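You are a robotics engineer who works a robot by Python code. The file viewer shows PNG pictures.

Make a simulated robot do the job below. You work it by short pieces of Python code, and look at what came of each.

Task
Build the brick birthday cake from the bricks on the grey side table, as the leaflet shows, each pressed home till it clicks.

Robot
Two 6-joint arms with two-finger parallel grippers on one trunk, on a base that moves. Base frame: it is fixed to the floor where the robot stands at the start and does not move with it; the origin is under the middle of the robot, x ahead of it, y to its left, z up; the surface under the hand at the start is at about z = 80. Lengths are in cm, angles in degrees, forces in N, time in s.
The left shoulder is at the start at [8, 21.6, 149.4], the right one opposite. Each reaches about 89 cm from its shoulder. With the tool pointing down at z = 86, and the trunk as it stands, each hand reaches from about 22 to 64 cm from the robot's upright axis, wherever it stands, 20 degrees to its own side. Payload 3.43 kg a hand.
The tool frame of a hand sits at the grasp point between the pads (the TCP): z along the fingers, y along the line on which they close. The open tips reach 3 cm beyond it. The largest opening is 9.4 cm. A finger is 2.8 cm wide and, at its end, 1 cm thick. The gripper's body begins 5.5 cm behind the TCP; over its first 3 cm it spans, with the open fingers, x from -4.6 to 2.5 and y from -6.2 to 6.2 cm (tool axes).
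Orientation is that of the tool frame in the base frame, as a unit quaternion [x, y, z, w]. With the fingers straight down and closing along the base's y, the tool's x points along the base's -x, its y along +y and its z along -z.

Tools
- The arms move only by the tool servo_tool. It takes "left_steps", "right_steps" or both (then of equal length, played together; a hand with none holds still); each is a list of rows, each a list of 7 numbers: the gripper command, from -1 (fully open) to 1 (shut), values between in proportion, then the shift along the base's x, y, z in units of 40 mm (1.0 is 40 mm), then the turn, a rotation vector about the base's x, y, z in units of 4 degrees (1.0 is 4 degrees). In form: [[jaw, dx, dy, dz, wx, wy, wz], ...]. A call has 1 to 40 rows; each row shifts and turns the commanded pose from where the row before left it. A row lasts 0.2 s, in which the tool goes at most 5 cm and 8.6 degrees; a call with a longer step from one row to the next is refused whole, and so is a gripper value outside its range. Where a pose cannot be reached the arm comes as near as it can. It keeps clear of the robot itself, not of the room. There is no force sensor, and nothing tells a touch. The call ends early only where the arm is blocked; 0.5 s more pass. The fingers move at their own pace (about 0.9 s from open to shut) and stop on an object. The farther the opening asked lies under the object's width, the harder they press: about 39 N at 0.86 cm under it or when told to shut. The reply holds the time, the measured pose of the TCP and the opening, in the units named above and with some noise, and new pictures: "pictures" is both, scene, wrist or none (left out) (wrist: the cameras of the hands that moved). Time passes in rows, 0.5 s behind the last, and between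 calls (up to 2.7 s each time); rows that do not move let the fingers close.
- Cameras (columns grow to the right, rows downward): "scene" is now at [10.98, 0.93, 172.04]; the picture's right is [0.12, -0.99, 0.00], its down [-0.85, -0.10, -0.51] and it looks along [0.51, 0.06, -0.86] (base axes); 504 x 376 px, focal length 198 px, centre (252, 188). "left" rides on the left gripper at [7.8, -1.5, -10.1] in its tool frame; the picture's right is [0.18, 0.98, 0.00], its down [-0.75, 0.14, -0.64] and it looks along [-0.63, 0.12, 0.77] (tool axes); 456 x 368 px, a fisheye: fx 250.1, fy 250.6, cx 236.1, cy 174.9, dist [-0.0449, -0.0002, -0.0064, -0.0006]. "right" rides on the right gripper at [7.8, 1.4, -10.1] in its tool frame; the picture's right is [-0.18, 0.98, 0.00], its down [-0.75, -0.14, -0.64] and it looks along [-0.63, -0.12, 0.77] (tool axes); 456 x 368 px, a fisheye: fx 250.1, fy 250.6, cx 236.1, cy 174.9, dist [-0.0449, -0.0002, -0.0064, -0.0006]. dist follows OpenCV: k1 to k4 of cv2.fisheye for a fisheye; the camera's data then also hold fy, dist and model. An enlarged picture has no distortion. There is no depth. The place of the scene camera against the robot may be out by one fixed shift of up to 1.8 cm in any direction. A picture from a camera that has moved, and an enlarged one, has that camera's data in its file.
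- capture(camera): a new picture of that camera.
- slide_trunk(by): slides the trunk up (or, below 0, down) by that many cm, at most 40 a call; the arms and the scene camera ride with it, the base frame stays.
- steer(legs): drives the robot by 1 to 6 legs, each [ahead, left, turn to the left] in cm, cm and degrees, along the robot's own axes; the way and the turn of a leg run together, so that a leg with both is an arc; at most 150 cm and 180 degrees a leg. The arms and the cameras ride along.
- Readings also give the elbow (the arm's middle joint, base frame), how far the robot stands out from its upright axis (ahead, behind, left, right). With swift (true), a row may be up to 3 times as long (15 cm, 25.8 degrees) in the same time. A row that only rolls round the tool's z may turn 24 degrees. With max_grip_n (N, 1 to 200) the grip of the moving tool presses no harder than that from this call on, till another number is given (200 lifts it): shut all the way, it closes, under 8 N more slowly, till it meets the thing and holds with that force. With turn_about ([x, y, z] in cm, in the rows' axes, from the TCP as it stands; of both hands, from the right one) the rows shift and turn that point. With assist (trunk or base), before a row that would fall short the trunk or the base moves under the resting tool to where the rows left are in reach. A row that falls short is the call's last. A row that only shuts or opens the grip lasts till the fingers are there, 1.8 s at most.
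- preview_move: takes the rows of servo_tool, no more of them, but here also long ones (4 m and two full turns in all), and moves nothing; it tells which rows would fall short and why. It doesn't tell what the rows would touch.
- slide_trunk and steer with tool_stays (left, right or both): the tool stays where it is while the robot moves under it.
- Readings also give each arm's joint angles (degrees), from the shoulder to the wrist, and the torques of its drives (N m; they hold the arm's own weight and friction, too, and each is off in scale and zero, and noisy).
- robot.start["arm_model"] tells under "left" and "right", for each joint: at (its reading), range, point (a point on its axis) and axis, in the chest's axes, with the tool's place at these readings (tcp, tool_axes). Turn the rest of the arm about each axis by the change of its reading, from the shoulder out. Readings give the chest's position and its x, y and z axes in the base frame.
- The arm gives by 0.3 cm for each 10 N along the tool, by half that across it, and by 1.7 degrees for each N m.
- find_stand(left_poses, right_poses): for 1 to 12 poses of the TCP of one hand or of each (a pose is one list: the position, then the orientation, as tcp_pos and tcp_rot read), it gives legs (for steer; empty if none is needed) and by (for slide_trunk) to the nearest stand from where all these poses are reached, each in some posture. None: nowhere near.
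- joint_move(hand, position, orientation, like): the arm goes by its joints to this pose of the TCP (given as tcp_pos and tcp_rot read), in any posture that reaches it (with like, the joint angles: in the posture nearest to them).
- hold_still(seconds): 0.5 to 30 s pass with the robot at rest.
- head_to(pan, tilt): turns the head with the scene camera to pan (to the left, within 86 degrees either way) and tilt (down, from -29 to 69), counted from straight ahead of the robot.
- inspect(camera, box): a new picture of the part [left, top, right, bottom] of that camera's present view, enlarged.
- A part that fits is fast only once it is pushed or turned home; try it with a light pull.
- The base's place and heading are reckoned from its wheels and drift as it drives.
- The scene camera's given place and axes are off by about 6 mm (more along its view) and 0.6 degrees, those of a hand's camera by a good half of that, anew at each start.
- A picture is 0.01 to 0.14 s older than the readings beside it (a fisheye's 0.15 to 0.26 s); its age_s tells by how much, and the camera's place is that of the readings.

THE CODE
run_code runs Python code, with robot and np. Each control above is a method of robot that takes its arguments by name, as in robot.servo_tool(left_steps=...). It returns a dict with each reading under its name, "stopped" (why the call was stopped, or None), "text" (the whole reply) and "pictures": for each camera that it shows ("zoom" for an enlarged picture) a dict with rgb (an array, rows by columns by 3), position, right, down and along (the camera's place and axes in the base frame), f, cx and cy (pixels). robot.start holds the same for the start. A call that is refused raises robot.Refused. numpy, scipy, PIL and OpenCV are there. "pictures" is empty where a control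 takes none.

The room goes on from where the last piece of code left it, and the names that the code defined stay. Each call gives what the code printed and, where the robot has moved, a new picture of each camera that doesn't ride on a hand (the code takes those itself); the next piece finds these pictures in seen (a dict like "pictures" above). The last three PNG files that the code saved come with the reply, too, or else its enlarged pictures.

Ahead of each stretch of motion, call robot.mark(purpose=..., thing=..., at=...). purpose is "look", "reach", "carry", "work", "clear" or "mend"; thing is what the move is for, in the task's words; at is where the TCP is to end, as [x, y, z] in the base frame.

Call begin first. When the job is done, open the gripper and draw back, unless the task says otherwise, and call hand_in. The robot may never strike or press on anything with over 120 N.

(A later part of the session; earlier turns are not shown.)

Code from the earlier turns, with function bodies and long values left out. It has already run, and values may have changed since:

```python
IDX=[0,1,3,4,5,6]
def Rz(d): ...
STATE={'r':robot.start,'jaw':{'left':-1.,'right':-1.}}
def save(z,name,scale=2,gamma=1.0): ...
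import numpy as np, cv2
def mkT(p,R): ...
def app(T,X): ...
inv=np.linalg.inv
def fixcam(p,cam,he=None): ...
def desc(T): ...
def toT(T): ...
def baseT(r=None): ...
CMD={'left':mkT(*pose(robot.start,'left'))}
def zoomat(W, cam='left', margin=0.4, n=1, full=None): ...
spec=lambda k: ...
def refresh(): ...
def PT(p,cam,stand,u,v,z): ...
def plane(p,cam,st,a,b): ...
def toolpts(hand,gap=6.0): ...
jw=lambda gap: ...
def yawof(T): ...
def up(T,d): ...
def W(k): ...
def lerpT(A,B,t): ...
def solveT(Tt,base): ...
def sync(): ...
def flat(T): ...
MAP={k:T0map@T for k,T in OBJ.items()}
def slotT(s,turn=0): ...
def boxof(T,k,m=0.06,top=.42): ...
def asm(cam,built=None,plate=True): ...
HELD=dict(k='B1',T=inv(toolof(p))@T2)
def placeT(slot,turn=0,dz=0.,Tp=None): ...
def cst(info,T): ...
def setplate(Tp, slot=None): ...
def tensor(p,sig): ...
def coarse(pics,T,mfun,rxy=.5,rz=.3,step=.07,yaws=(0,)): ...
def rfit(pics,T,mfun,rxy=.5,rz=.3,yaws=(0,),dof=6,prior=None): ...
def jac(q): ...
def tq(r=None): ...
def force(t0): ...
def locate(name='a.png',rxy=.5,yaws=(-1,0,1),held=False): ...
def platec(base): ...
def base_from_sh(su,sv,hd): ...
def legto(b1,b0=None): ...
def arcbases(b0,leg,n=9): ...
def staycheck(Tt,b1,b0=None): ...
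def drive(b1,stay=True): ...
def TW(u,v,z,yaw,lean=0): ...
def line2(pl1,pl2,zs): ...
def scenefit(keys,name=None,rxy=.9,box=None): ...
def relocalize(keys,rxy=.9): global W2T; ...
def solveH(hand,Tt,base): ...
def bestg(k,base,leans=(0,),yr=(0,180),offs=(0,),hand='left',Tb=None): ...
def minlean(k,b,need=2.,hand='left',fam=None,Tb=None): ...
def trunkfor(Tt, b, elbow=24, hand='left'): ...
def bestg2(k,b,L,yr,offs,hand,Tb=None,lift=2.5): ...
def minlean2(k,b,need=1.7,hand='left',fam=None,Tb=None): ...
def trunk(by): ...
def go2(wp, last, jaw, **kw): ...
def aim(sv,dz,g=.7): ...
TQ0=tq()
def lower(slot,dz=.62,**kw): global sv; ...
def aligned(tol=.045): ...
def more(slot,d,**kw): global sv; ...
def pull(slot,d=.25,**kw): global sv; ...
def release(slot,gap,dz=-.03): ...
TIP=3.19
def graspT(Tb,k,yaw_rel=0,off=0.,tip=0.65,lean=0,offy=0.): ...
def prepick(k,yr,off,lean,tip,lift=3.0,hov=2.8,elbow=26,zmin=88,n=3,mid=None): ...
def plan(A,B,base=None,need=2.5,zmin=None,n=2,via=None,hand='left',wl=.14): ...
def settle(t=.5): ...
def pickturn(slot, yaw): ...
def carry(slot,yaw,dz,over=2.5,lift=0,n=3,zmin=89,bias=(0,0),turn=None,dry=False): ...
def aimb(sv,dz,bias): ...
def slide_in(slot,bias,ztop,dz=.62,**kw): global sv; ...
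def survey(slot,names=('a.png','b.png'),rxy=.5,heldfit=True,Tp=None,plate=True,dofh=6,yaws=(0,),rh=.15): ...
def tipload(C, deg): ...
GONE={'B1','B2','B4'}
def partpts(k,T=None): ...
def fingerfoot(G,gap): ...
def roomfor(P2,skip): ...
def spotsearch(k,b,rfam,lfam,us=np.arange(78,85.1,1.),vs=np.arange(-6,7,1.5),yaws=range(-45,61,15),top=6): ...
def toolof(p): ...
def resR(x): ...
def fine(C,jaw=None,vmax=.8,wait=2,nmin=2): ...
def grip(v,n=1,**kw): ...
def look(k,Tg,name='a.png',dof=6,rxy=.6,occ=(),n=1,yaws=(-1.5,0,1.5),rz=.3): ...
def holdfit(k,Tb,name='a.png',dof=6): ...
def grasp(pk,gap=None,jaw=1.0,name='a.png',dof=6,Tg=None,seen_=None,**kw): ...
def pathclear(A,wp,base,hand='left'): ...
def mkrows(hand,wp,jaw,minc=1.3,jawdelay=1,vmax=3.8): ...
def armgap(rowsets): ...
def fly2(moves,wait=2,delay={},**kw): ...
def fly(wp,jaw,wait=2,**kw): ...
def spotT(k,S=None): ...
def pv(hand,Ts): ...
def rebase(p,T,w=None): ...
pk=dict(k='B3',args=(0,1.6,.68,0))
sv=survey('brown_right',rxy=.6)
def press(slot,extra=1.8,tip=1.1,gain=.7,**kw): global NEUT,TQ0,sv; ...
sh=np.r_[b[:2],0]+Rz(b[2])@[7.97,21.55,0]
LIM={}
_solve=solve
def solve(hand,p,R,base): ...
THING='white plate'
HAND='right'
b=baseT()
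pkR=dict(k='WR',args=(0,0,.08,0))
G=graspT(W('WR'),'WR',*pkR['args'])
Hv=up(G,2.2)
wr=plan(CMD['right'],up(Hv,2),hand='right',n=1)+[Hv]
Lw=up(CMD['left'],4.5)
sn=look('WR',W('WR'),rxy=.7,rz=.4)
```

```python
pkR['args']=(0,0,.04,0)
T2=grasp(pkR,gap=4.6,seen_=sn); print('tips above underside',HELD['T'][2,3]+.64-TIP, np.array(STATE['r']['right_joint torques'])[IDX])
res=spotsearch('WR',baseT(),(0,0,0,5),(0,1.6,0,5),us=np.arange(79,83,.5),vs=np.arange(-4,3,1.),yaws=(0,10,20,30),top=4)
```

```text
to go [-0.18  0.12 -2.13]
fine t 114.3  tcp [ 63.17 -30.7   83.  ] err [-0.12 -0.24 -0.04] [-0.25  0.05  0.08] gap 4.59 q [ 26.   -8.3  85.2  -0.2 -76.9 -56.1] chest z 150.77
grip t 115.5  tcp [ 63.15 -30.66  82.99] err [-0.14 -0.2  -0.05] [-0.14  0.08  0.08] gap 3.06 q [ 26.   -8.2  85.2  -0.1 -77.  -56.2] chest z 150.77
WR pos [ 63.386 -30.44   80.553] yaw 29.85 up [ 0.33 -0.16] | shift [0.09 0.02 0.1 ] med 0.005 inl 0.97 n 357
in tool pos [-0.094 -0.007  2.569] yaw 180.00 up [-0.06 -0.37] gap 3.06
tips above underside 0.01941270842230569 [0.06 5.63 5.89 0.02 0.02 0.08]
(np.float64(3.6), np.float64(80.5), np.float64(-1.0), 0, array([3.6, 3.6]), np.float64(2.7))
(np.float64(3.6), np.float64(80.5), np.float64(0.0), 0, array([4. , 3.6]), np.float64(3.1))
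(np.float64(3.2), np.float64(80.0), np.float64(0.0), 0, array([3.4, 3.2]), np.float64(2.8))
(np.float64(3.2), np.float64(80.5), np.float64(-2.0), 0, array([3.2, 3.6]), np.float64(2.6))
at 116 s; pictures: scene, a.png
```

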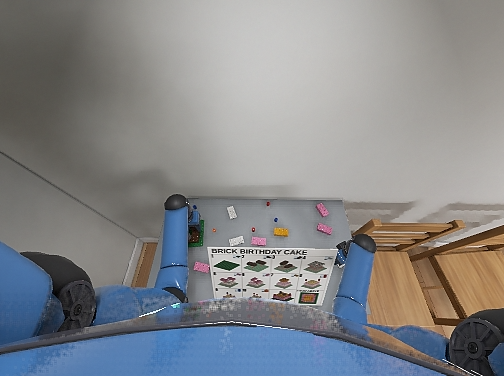

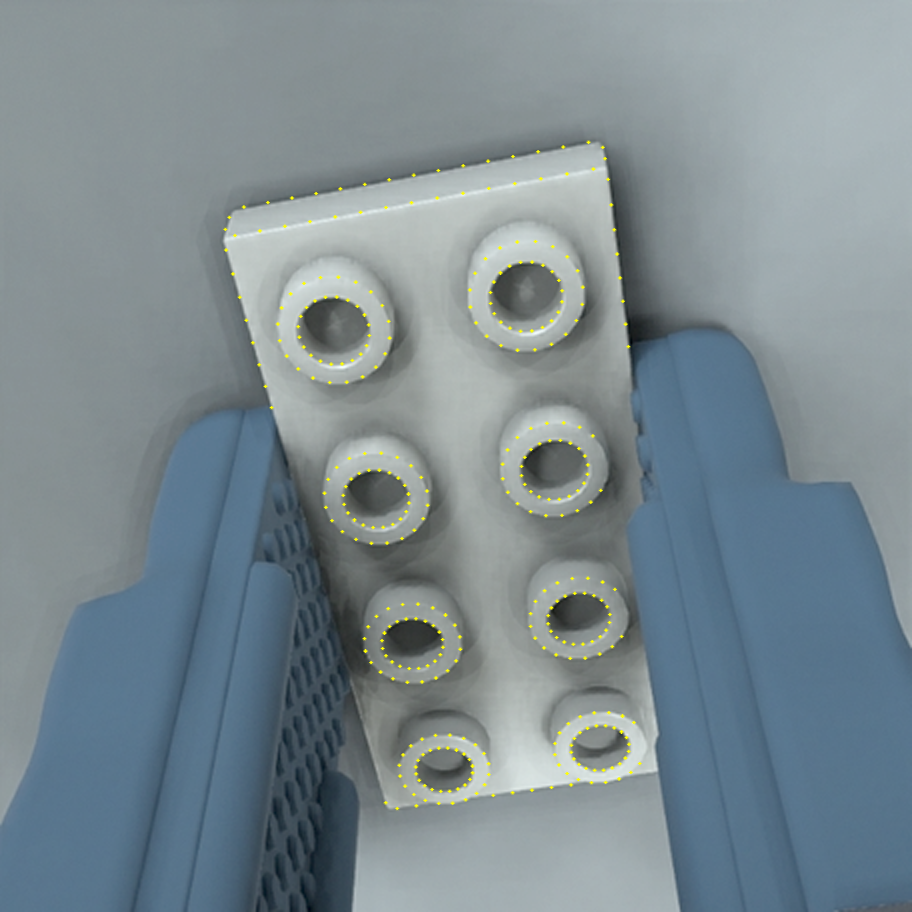

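```python
def transfer(k,S,via,opengap,lift=3,zmin=88):
    global HAND
    HAND='right'; zpick=CMD['right'][2,3]; Th0=CMD['right']@HELD['T']; D=flat(Th0)@inv(Th0); rel=inv(CMD['right'])@flat(Th0)
    St=spotT(k,S); Gs=St@inv(rel); Gs[2,3]=zpick
    L=up(CMD['right'],lift); wp=[L]+plan(L,up(Gs,3.2),hand='right',via=via,zmin=zmin); print([toT(T)[:3,3].round(1) for T in wp],solveH('right',toT(Gs),baseT()))
    robot.mark(purpose='carry',thing=THING,at=list(Gs[:3,3]))
    fly(wp+[up(Gs,.45)],1.0,wait=1)
    T,info,p=look(k,toolof(fixcam(robot.capture(camera='right')['pictures']['right'],'right'))@HELD['T'],name='b.png',rxy=.3,yaws=(0,)); print('still in tool',desc(inv(toolof(p))@T)); assert info['inl']>.7
    fine(Gs,wait=1); MAP[k]=toT(flat(T)); MAP[k][2,3]=MAP['PH'][2,3]-1.92+spec(k)[2]
    robot.mark(purpose='clear',thing=THING,at=list(up(Gs,3)[:3,3])); grip(jw(opengap))
def swap(k,args,park,via,gap,hov=2.4,delay=2):
    global HAND,pk,sn
    L=up(CMD['right'],3); wr=[L]+(plan(L,park,hand='right',via=via,zmin=88.5) if via else plan(L,park,hand='right',n=1,zmin=88.5))
    HAND='left'; pk=dict(k=k,args=args); G=graspT(W(k),k,*args); print(solveT(toT(G),baseT()),solveT(toT(up(G,hov)),baseT()))
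    wl=plan(CMD['left'],up(G,hov+1),n=3,zmin=88.5)+[up(G,hov)]; print([toT(T)[:3,3].round(1) for T in wl])
    robot.mark(purpose='reach',thing=THING,at=list(G[:3,3]))
    fly2({'right':(wr,STATE['jaw']['right']),'left':(wl,jw(gap))},delay={'left':delay})
    sn=look(k,W(k),rxy=.7); print('rel to tool',desc(inv(toolof(sn[2]))@sn[0]))
transfer('WR',mkT([80.5,-.2,0],Rz(2)),[TW(69,-35,94,20),TW(80,-23,93,12),TW(81,-11,90,6)],4.8)
swap('WR',(0,1.6,.04,0),TW(81,-21,92,10,-3),None,5.0,delay=0)
```

```text
[array([ 60.2, -35.9,  86. ]), array([ 69.1, -35. ,  95.4]), array([ 80.3, -23. ,  95.3]), array([ 81.4, -11. ,  91.3]), array([80.4, -0.2, 86.2])] (array([-30.544,  36.411,  20.847,   0.007, -57.274,  23.185]), np.float64(2.84651205892105), np.float64(5.14439201723963))
right 18 rows, minclear 2.5
arm gap 18.3
right t 120.1  tcp [80.12  6.69 83.48] err [-0.16 -0.2  -0.01] [0.1  0.24 0.13] gap 3.06 q [-30.4  33.8  27.1   0.3 -61.   22.8] chest z 150.77
WR pos [80.347  6.965 81.077] yaw 7.03 up [ 0.41 -0.41] | shift [ 0.01 -0.   -0.01] med 0.004 inl 0.99 n 359
still in tool pos [-0.108 -0.01   2.579] yaw -179.96 up [-0.14 -0.29]
fine t 120.7  tcp [80.34  6.73 83.1 ] err [ 0.06 -0.16  0.06] [-0.01  0.23  0.13] gap 3.06 q [-30.4  35.9  22.1   0.3 -58.1  22.8] chest z 150.77
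grip t 121.7  tcp [80.36  6.71 83.09] err [ 0.08 -0.18  0.05] [-0.01  0.23  0.13] gap 4.79 q [-30.4  36.2  21.5   0.2 -57.8  22.9] chest z 150.77
(array([-22.076,  28.633,  35.212,   0.009, -63.863,  29.482]), np.float64(17.211700167143412), np.float64(3.4587514017603866)) (array([-22.076,  24.796,  46.662,   0.008, -71.476,  29.483]), np.float64(28.662126073380982), np.float64(3.4587142484246756))
[array([77.1, 22.1, 91. ]), array([82. , 15.9, 92. ]), array([82.7,  7.8, 89.6]), array([82.1, -0.1, 86.3]), array([82.1, -0.1, 85.3])]
right 9 rows, minclear 2.5
left 12 rows, minclear 2.5
arm gap 10.2
right t 124.9  tcp [ 82.66 -13.92  91.98] err [-0.02 -0.14 -0.06] [ 0.29 -0.07 -0.04] gap 4.76 q [ -5.5  17.7  70.2  -0.3 -90.8  -9.7] chest z 150.77
left t 124.9  tcp [81.76  7.28 85.18] err [-0.17  0.12 -0.18] [-0.24  0.1   0.19] gap 4.95 q [-21.8  24.5  47.2   0.3 -71.7  29.3] chest z 150.77
WR pos [80.304  6.649 80.433] yaw 7.24 up [ 0.08 -0.1 ] | shift [-0.04 -0.32  0.07] med 0.004 inl 0.98 n 419
rel to tool pos [ 1.461 -0.269  4.87 ] yaw -179.99 up [ 0.13 -0.37]
at 125 s; pictures: scene, b.png, a.png
```

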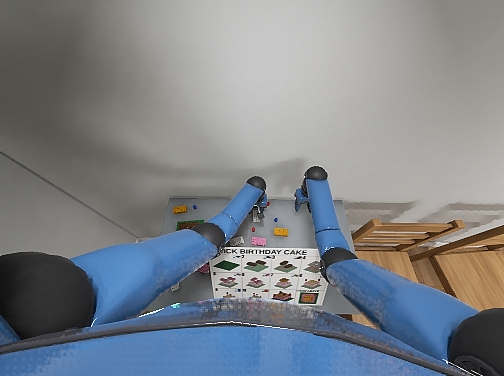

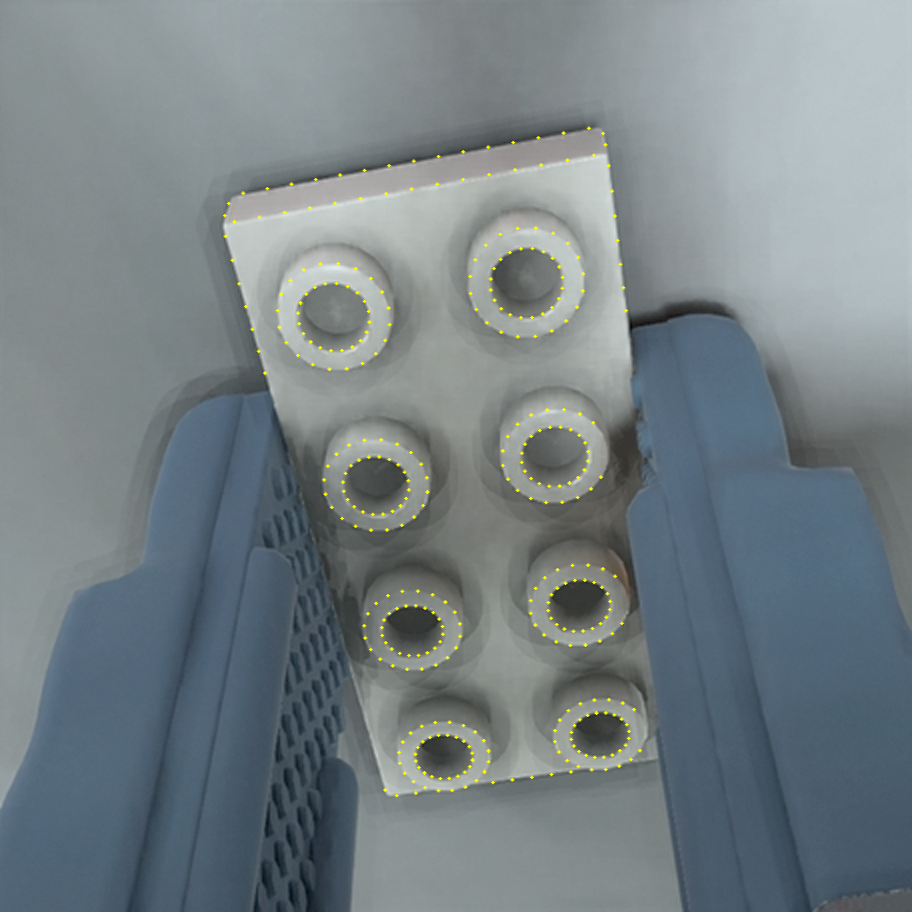

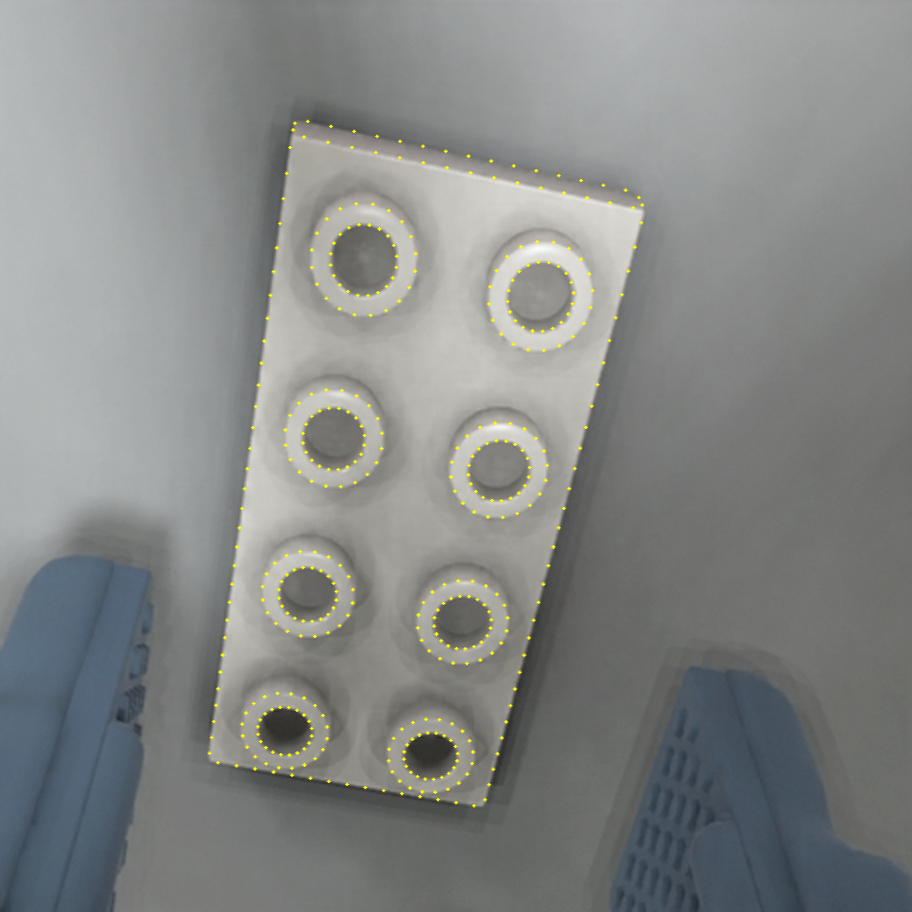

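```python
pk['args']=(0,1.45,.03,0)
grasp(pk,gap=4.6,seen_=sn,name=None); print('tips above underside',HELD['T'][2,3]+.64-TIP)
assert abs(HELD['T'][0,3]-1.45)<.2
GONE.add('WR')
carry('white_left',5,.85,over=2.2,lift=2.8,zmin=90)
sv=survey('white_left',rxy=.6); setplate(sv['Tp'],'white_left')
```

```text
to go [ 0.01 -0.3  -2.28]
fine t 125.9  tcp [81.96  6.94 82.98] err [ 0.22  0.11 -0.03] [ 0.11  0.01 -0.01] gap 4.64 q [-22.3  28.9  35.   -0.1 -64.1  30. ] chest z 150.77
grip t 126.7  tcp [81.93  6.96 82.97] err [ 0.19  0.13 -0.04] [ 0.11  0.01 -0.36] gap 3.07 q [-22.2  28.6  35.6   0.  -64.3  29.5] chest z 150.77
WR pos [80.362  6.671 80.433] yaw 6.87 up [-0.06  0.01] | shift [0.06 0.02 0.  ] med 0.004 inl 0.98 n 368
in tool pos [1.525 0.003 2.565] yaw 179.88 up [0.09 0.07] gap 3.07
tips above underside 0.015043816204607374
path (14, np.float64(19.6), np.float64(2.5)) [array([81.9, -0.4, 85.8]), array([82.7,  8. , 90. ]), array([82.2, 16.5, 90.8]), array([76.6, 25.3, 90. ]), array([71. , 33.9, 88.5]), array([71. , 33.9, 86.3])] tool at plate [-0.07  3.19  5.97]
left 14 rows, minclear 2.5
arm gap 9.9
left t 130.6  tcp [68.43 40.3  86.28] err [ 0.5   0.23 -0.07] [ 0.29 -0.07 -0.19] gap 3.07 q [ 26.6  -1.5  84.4  -0.2 -82.7 -16. ] chest z 150.77
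plate pos [68.354 37.069 80.443] yaw 10.39 up [-0.03 -0.17] shift [-0.22  0.12  0.07] med 0.011 inl 0.80 n 1546
held in tool pos [1.528 0.001 2.548] yaw 179.89 up [-0.02  0.2 ] med 0.004 inl 0.96
HELD vs slot pos [ 0.566 -0.026  0.703] yaw -0.16 up [-0.06  0.04] | corners [0.71 0.71 0.7  0.7 ] | track [ 0.33  0.17 -0.08]
at 131 s; pictures: scene, a.png, b.png
```

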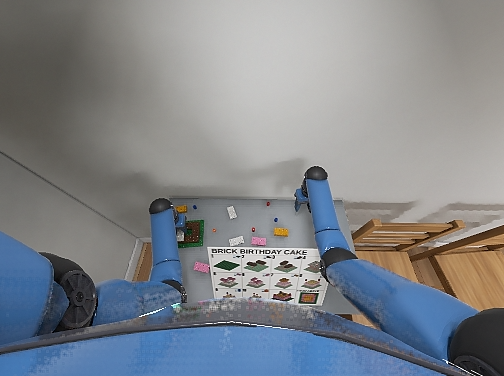

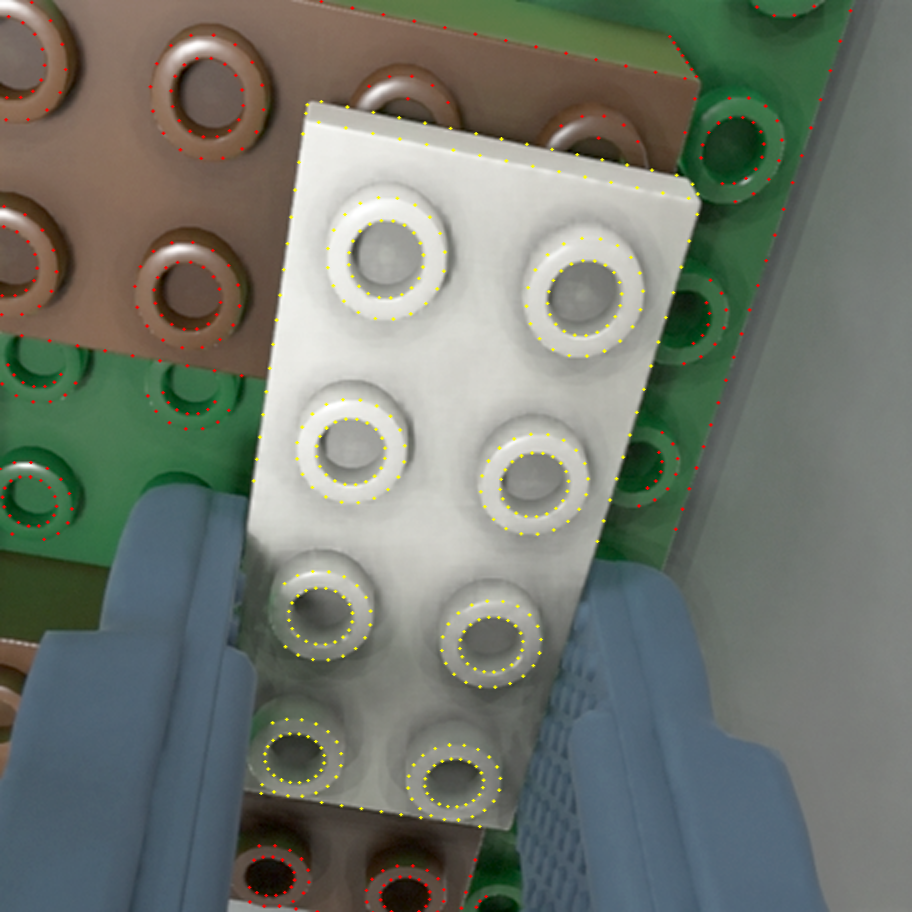

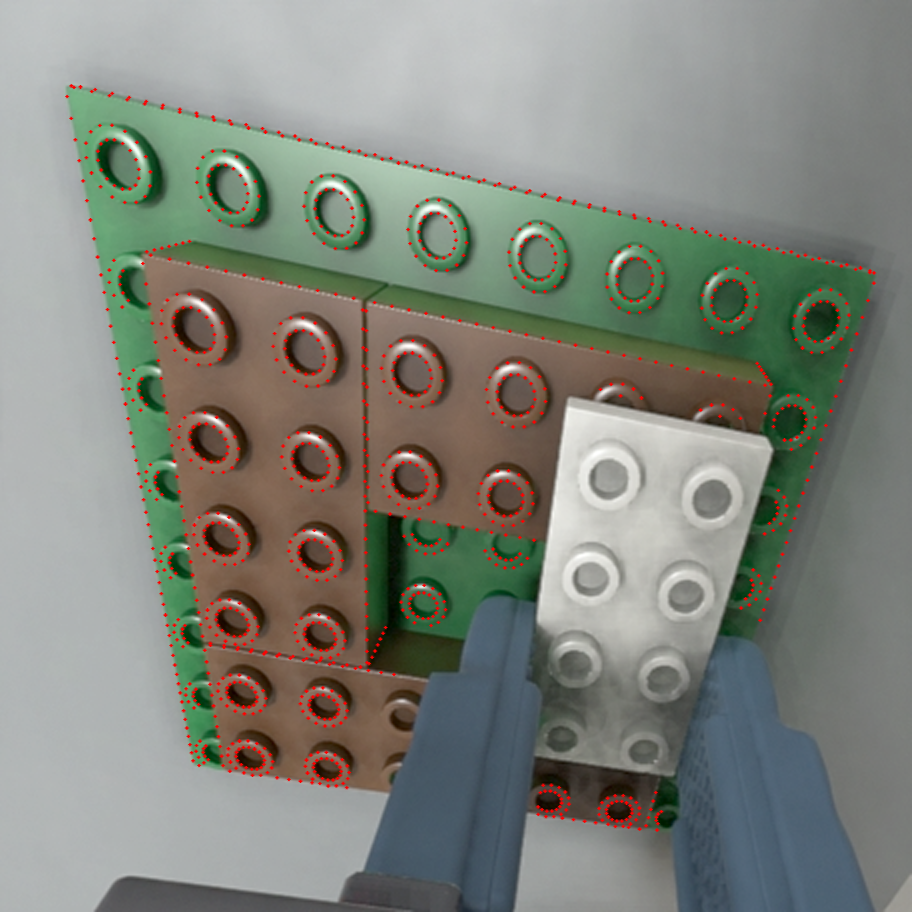

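```python
def seat(slot,tol=.065,dz=.62,tries=2,first=True,**kw):
    sk={k:kw[k] for k in('dofh','heldfit') if k in kw}
    if first: lower(slot,dz=dz,**sk)
    for i in range(tries):
        if aligned(tol): press(slot,**kw); return True
        lower(slot,dz=dz,**sk)
    print('not aligned'); return False
seat('white_left',extra=1.6)
```

```text
fine t 131.5  tcp [67.78 40.18 86.17] err [ 0.41  0.18 -0.1 ] [ 0.26 -0.11 -0.35] gap 3.07 q [ 27.   -2.4  85.2  -0.2 -82.6 -16.4] chest z 150.77
plate pos [68.56  37.023 80.418] yaw 10.51 up [-0.04 -0.17] shift [ 0.21 -0.04 -0.03] med 0.011 inl 0.82 n 1420
held in tool pos [1.528 0.002 2.55 ] yaw 179.89 up [-0.01  0.19] med 0.004 inl 0.97
HELD vs slot pos [-0.182  0.034  0.622] yaw -0.18 up [-0.01  0.11] | corners [0.62 0.63 0.62 0.62] | track [ 0.35  0.12 -0.11]
stud errors [0.184 0.187]
fine t 132.4  tcp [67.78 40.06 86.09] err [ 0.22  0.06 -0.17] [ 0.18 -0.02 -0.53] gap 3.07 q [ 26.7  -2.2  85.   -0.3 -82.6 -16.2] chest z 150.77
plate pos [68.459 37.056 80.39 ] yaw 10.37 up [ 0.05 -0.22] shift [-0.1   0.04 -0.04] med 0.011 inl 0.82 n 1461
held in tool pos [1.528 0.001 2.549] yaw 179.89 up [-0.01  0.2 ] med 0.004 inl 0.97
HELD vs slot pos [ 0.044 -0.069  0.643] yaw -0.16 up [-0.06  0.09] | corners [0.64 0.65 0.64 0.64] | track [ 0.32  0.09 -0.11]
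stud errors [0.089 0.078]
fine t 133.3  tcp [67.92 40.06 86.23] err [ 0.42 -0.01 -0.01] [ 0.14 -0.19 -0.69] gap 3.07 q [ 26.8  -2.3  85.2  -0.2 -82.7 -16.2] chest z 150.77
plate pos [68.387 37.057 80.388] yaw 10.50 up [-0.01 -0.21] shift [-0.07  0.01 -0.01] med 0.011 inl 0.83 n 1422
held in tool pos [1.528 0.001 2.549] yaw 179.89 up [-0.   0.2] med 0.004 inl 0.97
HELD vs slot pos [-0.026 -0.051  0.683] yaw -0.18 up [-0.06  0.08] | corners [0.68 0.69 0.68 0.68] | track [ 0.21  0.03 -0.05]
not aligned
at 133 s; pictures: scene, a.png
```

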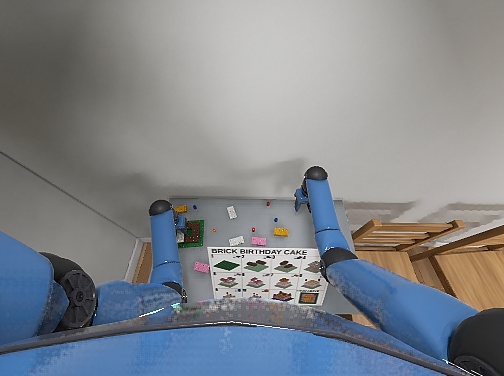

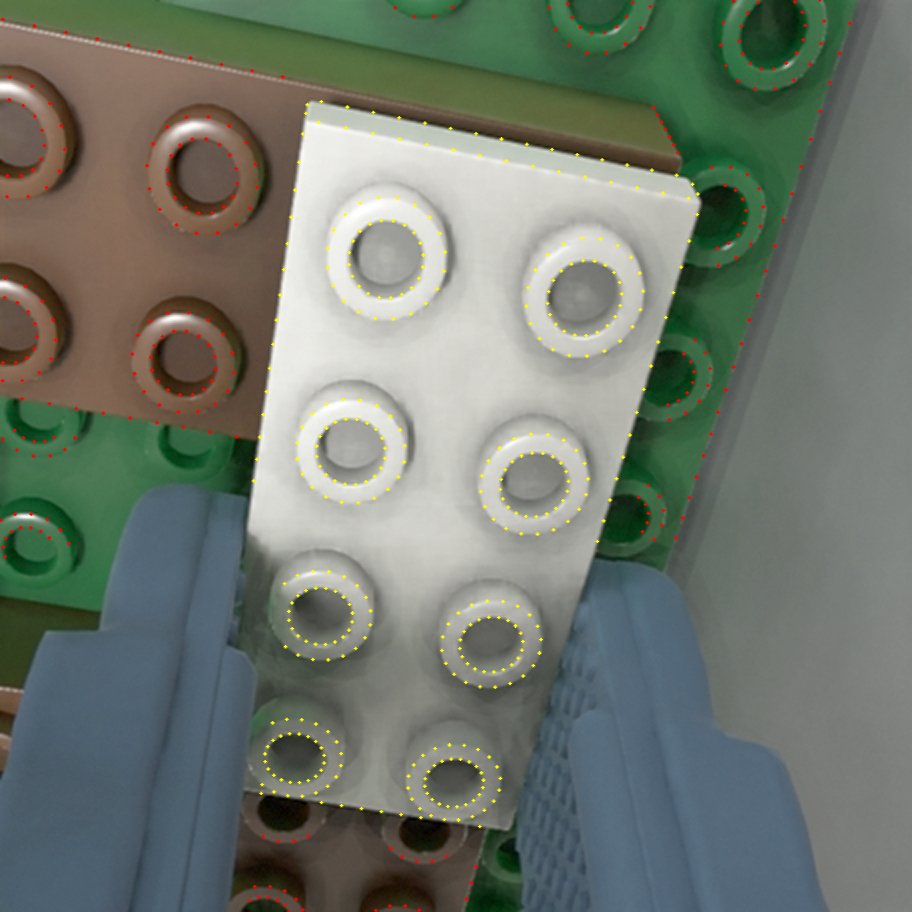

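```python
press('white_left',extra=1.6,gain=.4)
```

```text
fine t 135.1  tcp [67.87 40.09 85.54] err [0.42 0.01 1.58] [ 0.11  0.22 -0.46] gap 3.07 q [ 27.   -1.6  82.8  -0.2 -80.6 -16.3] chest z 150.75
force [  6.2   4.2 -36.5]
plate pos [68.383 37.06  80.329] yaw 10.53 up [-0.21 -0.21] shift [-0.    0.01 -0.07] med 0.011 inl 0.82 n 1423
held in tool pos [1.524 0.002 2.523] yaw 179.91 up [-0.54  0.18] med 0.004 inl 0.97
HELD vs slot pos [-0.006 -0.002  0.038] yaw -0.06 up [ 0.06 -0.1 ] | corners [0.04 0.03 0.04 0.04] | track [0.23 0.07 1.52]
at 135 s; pictures: scene, a.png
```

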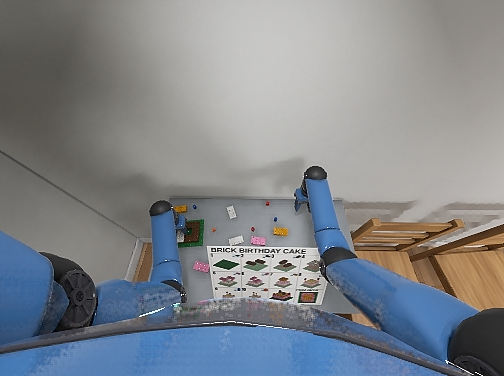

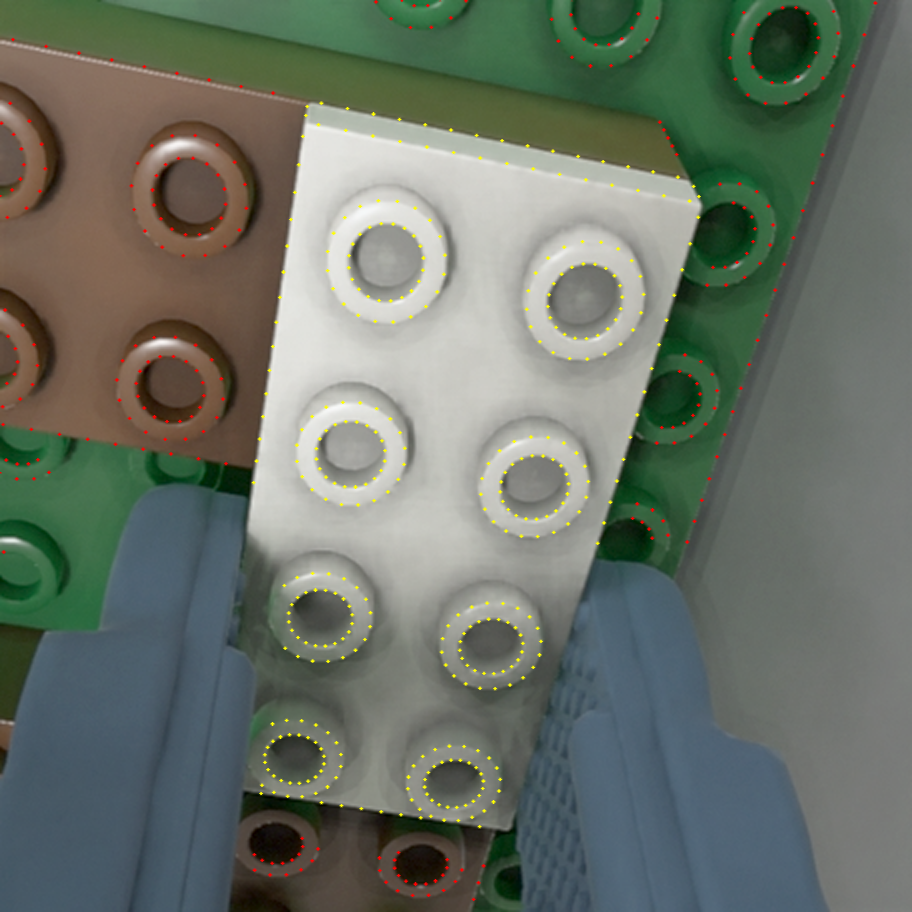

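```python
more('white_left',.45); pull('white_left')
Tt=sv['Tt']; z_=zoomat(app(sv['S'],np.array([[-3.2,-1.8,-.9],[-3.2,1.8,-.9],[-2.6,1.8,0],[-2.6,-1.8,0]])),margin=.3,n=2); save(z_,'b.png')
```

```text
fine t 136.0  tcp [67.86 40.09 85.53] err [0.41 0.01 2.02] [ 0.15 -0.12 -0.35] gap 3.07 q [ 27.1  -1.7  82.7   0.  -80.2 -16.5] chest z 150.65
force [  6.4   4.3 -43.9]
plate pos [68.566 37.009 80.37 ] yaw 10.54 up [-0.08 -0.26] shift [ 0.18 -0.04 -0.03] med 0.010 inl 0.83 n 1425
held in tool pos [1.523 0.002 2.5  ] yaw 179.89 up [-0.96  0.18] med 0.004 inl 0.97
HELD vs slot pos [-0.005 -0.002  0.037] yaw -0.05 up [ 0.07 -0.09] | corners [0.04 0.03 0.04 0.04] | track [0.41 0.01 2.  ]
fine t 137.3  tcp [67.8  40.24 85.7 ] err [ 0.29  0.15 -0.11] [ 0.36 -0.16 -0.35] gap 3.07 q [ 26.7  -2.1  84.1  -0.5 -81.8 -16. ] chest z 150.59
force [ 0.4 -1.6  2.4]
plate pos [68.3   37.103 80.578] yaw 10.53 up [ 1.04 -0.05] shift [-0.09  0.06  0.18] med 0.010 inl 0.84 n 1423
held in tool pos [1.52  0.002 2.502] yaw 179.90 up [-1.13  0.19] med 0.004 inl 0.97
HELD vs slot pos [-0.004 -0.003  0.034] yaw -0.07 up [ 0.1  -0.09] | corners [0.03 0.03 0.04 0.04] | track [ 0.18  0.11 -0.09]
at 137 s; pictures: scene, a.png, b.png
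```

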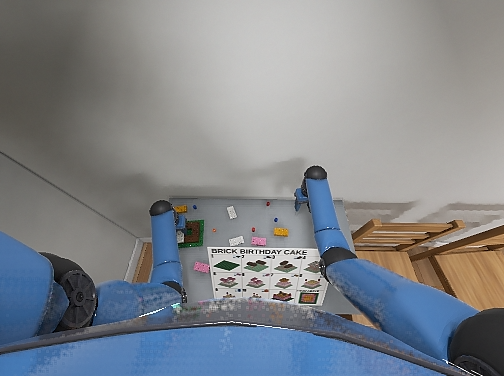

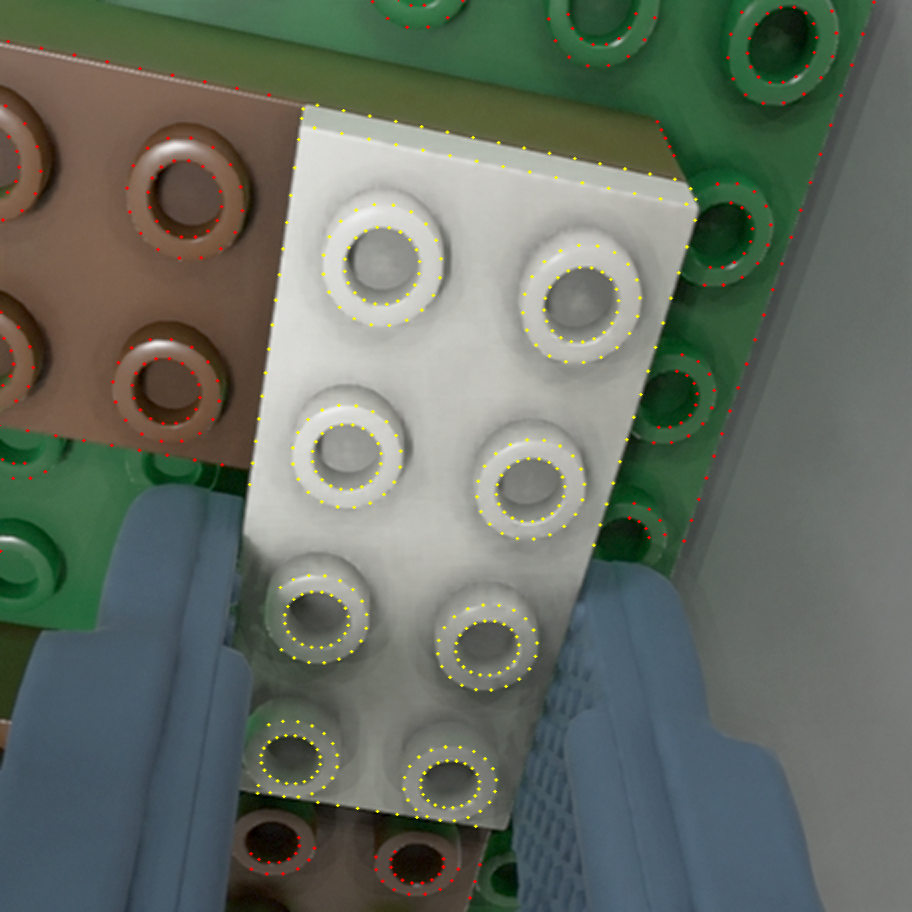

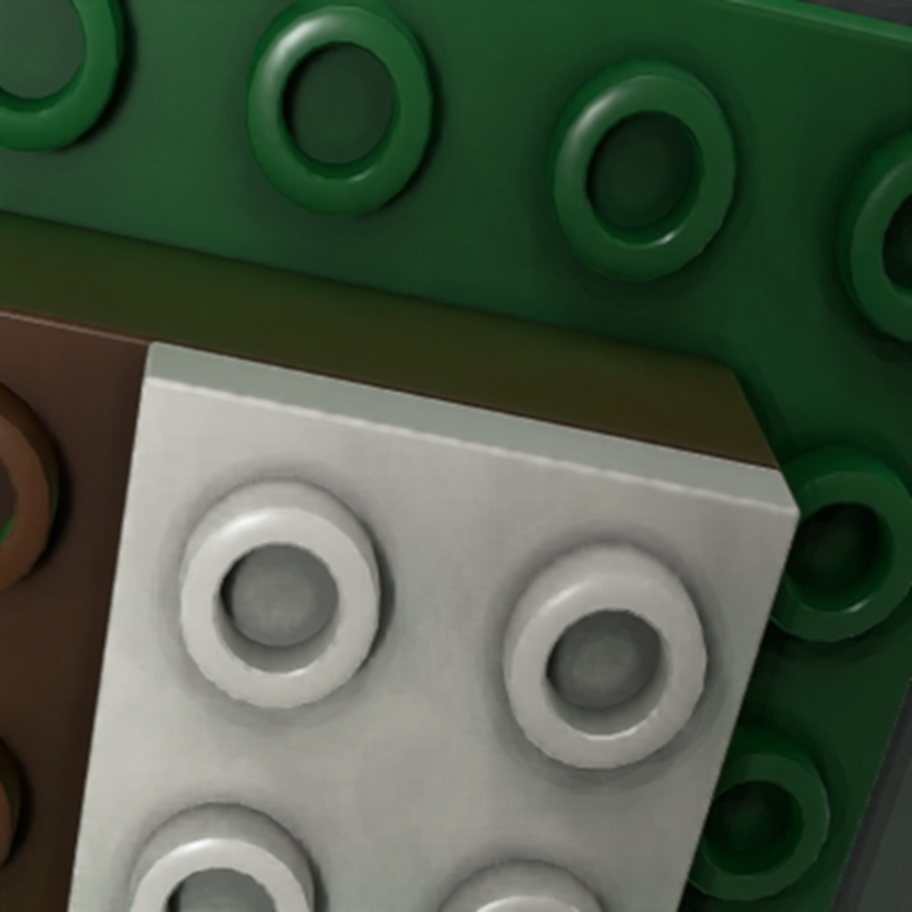

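```python
release('white_left',4.2)
b=baseT(); print(b)
for L in(-10,-12,-14,-16,-18):
    G=graspT(W('WH'),'WH',90,0,.03,L); print(L,[(None if q is None else q.round(0),round(c,1)) for q,jm,c in (solveH('right',toT(T),b) for T in(G,up(G,2)))],round(roomfor(fingerfoot(toT(G),7.8),{'WH'}),1))
res=spotsearch('WH',b,(270,0,-14,8),(0,-1.45,0,5),us=np.arange(79,84.1,.5),vs=np.arange(-4,5,1.),yaws=range(-30,46,15),top=5)
```

```text
release t 139.0  tcp [67.86 40.26 85.48] err [ 0.35  0.17 -0.05] [ 0.23  0.05 -0.46] gap 4.19 q [ 26.7  -1.9  83.4  -0.5 -81.6 -16. ] chest z 150.6
plate pos [68.48  37.146 80.394] yaw 10.43 up [-0.05 -0.3 ] shift [ 0.09  0.1  -0.  ] med 0.011 inl 0.83 n 1503
[np.float64(29.924258691492657), np.float64(1.0285211910348375), np.float64(-5.360400899591551), np.float64(150.56051249766566)]
-10 [(array([-46.,  29.,  35.,   4., -73.,  22.]), np.float64(0.5)), (array([-46.,  25.,  45.,   4., -80.,  22.]), np.float64(0.5))] 1.7
-12 [(array([-46.,  32.,  29.,   5., -72.,  21.]), np.float64(1.5)), (array([-46.,  28.,  41.,   5., -80.,  22.]), np.float64(1.2))] 1.7
-14 [(array([-46.,  37.,  19.,   6., -69.,  20.]), np.float64(3.1)), (array([-46.,  30.,  36.,   5., -80.,  21.]), np.float64(2.0))] 1.7
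-16 [(None, -99), (array([-45.,  33.,  30.,   6., -79.,  20.]), np.float64(3.0))] 1.7
-18 [(None, -99), (array([-45.,  38.,  20.,   7., -75.,  19.]), np.float64(4.6))] 1.7
(np.float64(2.8), np.float64(82.0), np.float64(-2.0), 0, array([3.1, 2.8]), np.float64(2.0))
(np.float64(2.6), np.float64(82.5), np.float64(-2.0), 0, array([2.6, 3.2]), np.float64(1.8))
(np.float64(2.6), np.float64(82.5), np.float64(-1.0), 0, array([2.6, 2.9]), np.float64(2.8))
(np.float64(2.5), np.float64(82.5), np.float64(0.0), -15, array([2.6, 2.5]), np.float64(2.8))
(np.float64(2.5), np.float64(82.5), np.float64(0.0), 0, array([2.6, 2.5]), np.float64(3.3))
at 139 s; pictures: scene, a.png
```

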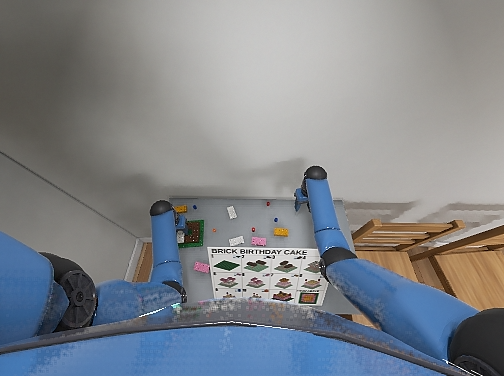

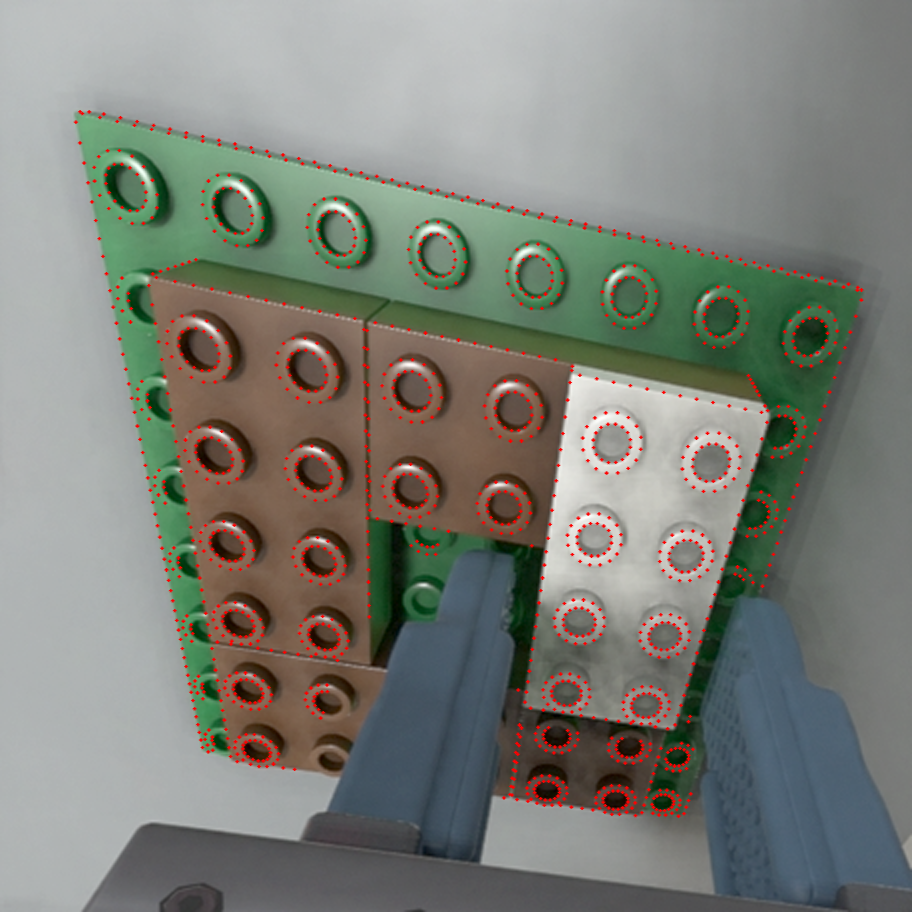

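```python
HAND='right'; pkR=dict(k='WH',args=(90,0,.03,-13.3)); G=graspT(W('WH'),'WH',*pkR['args'])
def back(G,d): T=G.copy(); T[:3,3]-=d*G[:3,2]; return T
Hv=back(G,2.0); wr=plan(CMD['right'],back(G,5),hand='right',n=2,zmin=89)+[Hv]; print([toT(T)[:3,3].round(1) for T in wr])
robot.mark(purpose='reach',thing=THING,at=list(G[:3,3]))
fly2({'right':(wr,jw(7.9)),'left':([up(CMD['left'],3.5)],jw(4.2))},jawdelay=0)
sn=look('WH',W('WH'),rxy=.7,rz=.4); print('rel to tool',desc(inv(toolof(sn[2]))@sn[0]))
```

```text
[array([ 79.1, -10.4,  91.3]), array([75.3, -0.3, 89.9]), array([69.6,  9.3, 88. ]), array([68.9,  9.1, 85.1])]
right 12 rows, minclear 2.2
left 3 rows, minclear 8.1
arm gap 13.0
right t 142.0  tcp [68.17 15.01 85.07] err [ 0.12 -0.17 -0.05] [-0.34  0.33  0.04] gap 7.91 q [-45.3  31.5  33.5   5.1 -77.8  20.8] chest z 150.7
left t 142.0  tcp [67.59 40.28 88.98] err [ 0.08  0.19 -0.05] [ 0.23  0.05 -0.46] gap 4.19 q [ 26.7  -3.2  91.2  -0.5 -88.1 -16.1] chest z 150.7
WH pos [66.87  14.812 80.386] yaw -67.73 up [0.18 0.12] | shift [-0.08  0.09  0.02] med 0.003 inl 0.98 n 426
rel to tool pos [0.159 0.177 4.844] yaw -89.84 up [13.37 -0.17]
at 142 s; pictures: scene, a.png
```

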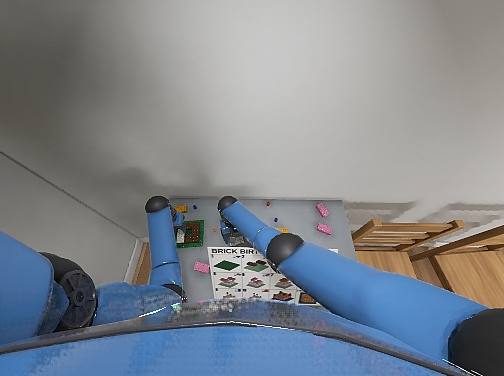

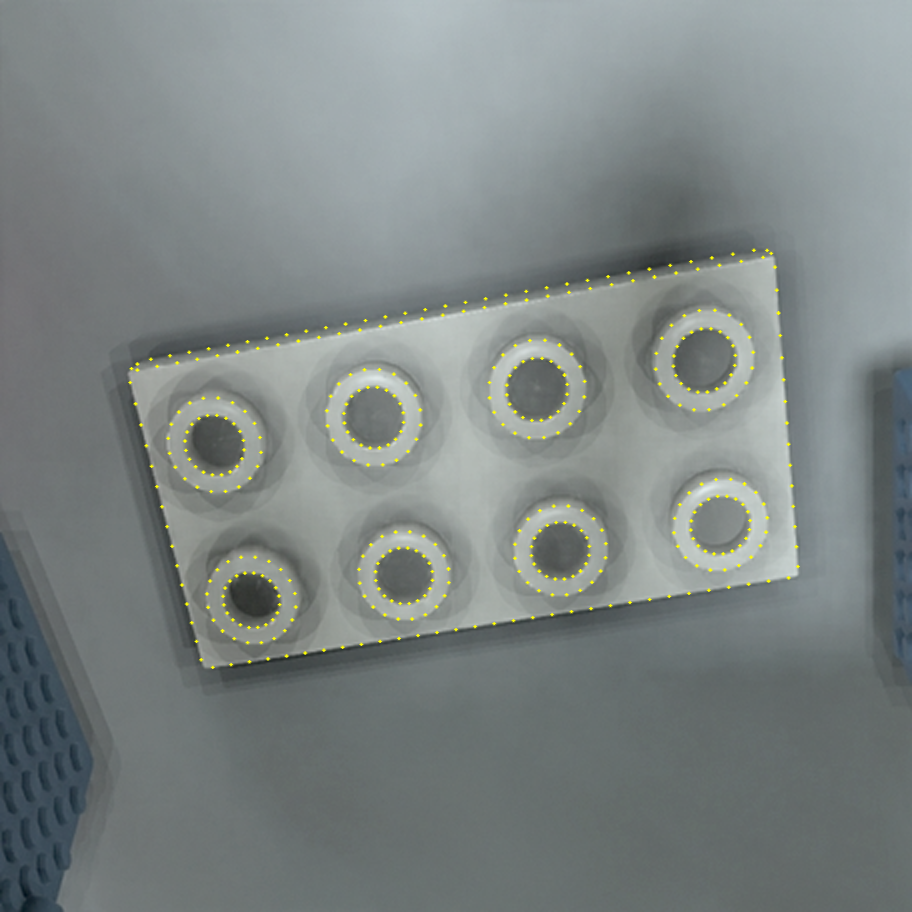

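```python
pkR['args']=(90,-.2,.02,-13.3)
T2=grasp(pkR,gap=7.6,seen_=sn)
S2=mkT([82.2,-1.2,0],Rz(-180))
rel=inv(CMD['right'])@flat(CMD['right']@HELD['T']); Gs=spotT('WH',S2)@inv(rel); print(toT(Gs)[:3,3],toT(Gs)[:3,0],toT(Gs)[:3,2],solveH('right',toT(Gs),baseT()),solveH('right',toT(up(Gs,3.2)),baseT()))
```

```text
to go [-0.77 -0.15 -1.87]
fine t 142.9  tcp [67.2  15.01 83.26] err [-0.16 -0.    0.07] [ 0.09 -0.16  0.15] gap 7.6 q [-46.   32.9  27.2   5.4 -72.2  20.9] chest z 150.7
grip t 144.2  tcp [67.21 14.98 83.27] err [-0.15 -0.03  0.08] [-0.1  -0.32  0.29] gap 6.26 q [-46.1  33.1  26.9   5.2 -72.1  21. ] chest z 150.71
WH pos [66.946 14.874 80.391] yaw -67.64 up [0.23 0.13] | shift [0.08 0.06 0.01] med 0.005 inl 0.97 n 387
in tool pos [-0.18  -0.015  2.906] yaw -89.90 up [12.73 -0.22] gap 6.26
[82.217 -1.693 83.195] [-0.003  0.973  0.23 ] [-0.001  0.23  -0.973] (array([-22.972,  35.123,  22.732,  15.577, -54.831,  98.785]), np.float64(4.732440512684207), np.float64(2.8771130368329496)) (array([-22.972,  27.474,  43.411,  13.752, -67.441, 102.543]), np.float64(25.41090959371087), np.float64(2.8775928402324498))
at 145 s; pictures: scene, a.png
```

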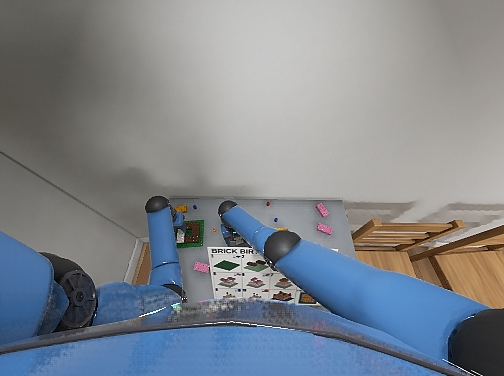

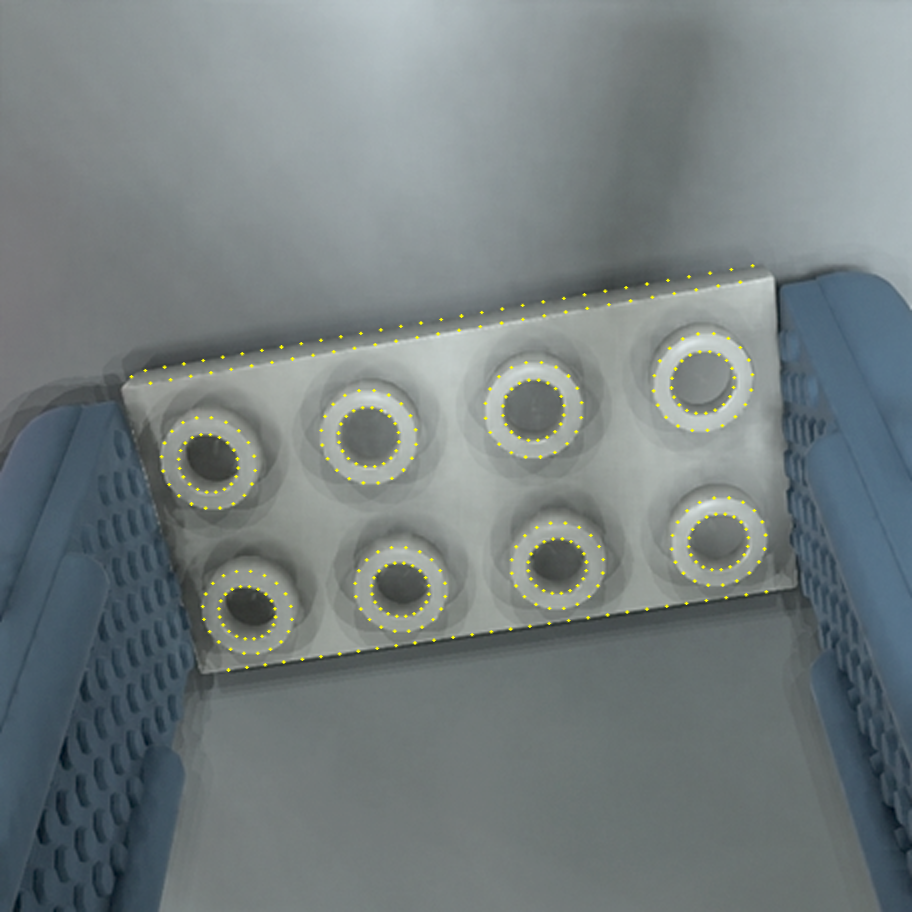

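```python
def transfer(k,S,via,opengap,lift=3,zmin=88,n=2):
    global HAND
    HAND='right'; zpick=CMD['right'][2,3]; Th0=CMD['right']@HELD['T']; rel=inv(CMD['right'])@flat(Th0)
    St=spotT(k,S); Gs=St@inv(rel); Gs[2,3]=zpick
    L=back(CMD['right'],lift); wp=[L]+plan(L,up(Gs,3.2),hand='right',via=via,zmin=zmin,n=n); print([toT(T)[:3,3].round(1) for T in wp],solveH('right',toT(Gs),baseT()))
    robot.mark(purpose='carry',thing=THING,at=list(Gs[:3,3]))
    fly(wp+[up(Gs,.45)],1.0,wait=1)
    T,info,p=look(k,toolof(fixcam(robot.capture(camera='right')['pictures']['right'],'right'))@HELD['T'],name='b.png',rxy=.3,yaws=(0,)); print('still in tool',desc(inv(toolof(p))@T)); assert info['inl']>.7
    fine(Gs,wait=1); MAP[k]=toT(flat(T)); MAP[k][2,3]=MAP['PH'][2,3]-1.92+spec(k)[2]
    robot.mark(purpose='clear',thing=THING,at=list(up(Gs,3)[:3,3])); grip(jw(opengap))
transfer('WH',S2,None,7.6,lift=3.5,zmin=87.5)
swap('WH',(180,-1.45,.03,0),TW(78,-30,94,-30,0),[TW(81,-14,91,-65,-6)],5.0,delay=2)
```

```text
[array([69. ,  9.3, 86.6]), array([73.4,  5.6, 87.5]), array([77.8,  2. , 87.5]), array([82.2, -1.7, 86.3])] (array([-22.972,  35.391,  22.098,  15.647, -54.478,  98.664]), np.float64(4.097635632700005), np.float64(2.877097482046975))
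right 18 rows, minclear 2.1
arm gap 13.0
right t 149.0  tcp [82.    5.42 83.72] err [-0.21 -0.14  0.08] [-0.36 -0.24  0.31] gap 6.26 q [-23.1  31.4  31.   14.4 -59.2 100.3] chest z 150.7
WH pos [82.009  5.881 80.883] yaw -174.77 up [-0.5 -0.3] | shift [ 0.   -0.01 -0.  ] med 0.004 inl 0.99 n 407
still in tool pos [-0.186 -0.014  2.907] yaw -89.99 up [12.56 -0.36]
fine t 149.7  tcp [82.25  5.42 83.3 ] err [ 0.04 -0.14  0.11] [-0.29  0.    0.34] gap 6.26 q [-23.   33.8  25.4  15.  -56.3  99.2] chest z 150.71
grip t 150.3  tcp [82.25  5.42 83.27] err [ 0.04 -0.14  0.08] [-0.38  0.11  0.1 ] gap 7.63 q [-23.   34.2  24.6  15.1 -55.9  99.1] chest z 150.67
(array([-24.011,  26.547,  39.031,   0.009, -65.596,  29.619]), np.float64(21.030822418623707), np.float64(3.2300451064076965)) (array([-24.011,  23.23 ,  49.383,   0.008, -72.631,  29.62 ]), np.float64(31.382984166302116), np.float64(2.696144502114122))
[array([76.6, 25.4, 90. ]), array([82.4, 16.6, 90.6]), array([82.7,  7.5, 89.2]), array([80.6, -1.4, 86.3]), array([80.6, -1.4, 85.3])]
right 12 rows, minclear 2.1
left 13 rows, minclear 2.5
arm gap 18.1
right t 153.8  tcp [ 80.25 -23.18  94.11] err [-0.22 -0.17  0.07] [ 0.11 -0.02  0.06] gap 7.68 q [  6.7  11.7  82.5   0.1 -94.1  17.8] chest z 150.67
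left t 153.8  tcp [80.76  6.01 85.26] err [ 0.2   0.26 -0.09] [ 0.22  0.12 -0.19] gap 4.95 q [-24.   23.5  48.8  -0.1 -72.6  29.4] chest z 150.67
WH pos [81.976  5.85  80.55 ] yaw -174.56 up [ 0.21 -0.23] | shift [-0.03 -0.03  0.18] med 0.004 inl 0.97 n 418
rel to tool pos [-1.403 -0.168  4.833] yaw -0.45 up [0.02 0.01]
at 154 s; pictures: scene, b.png, a.png
```

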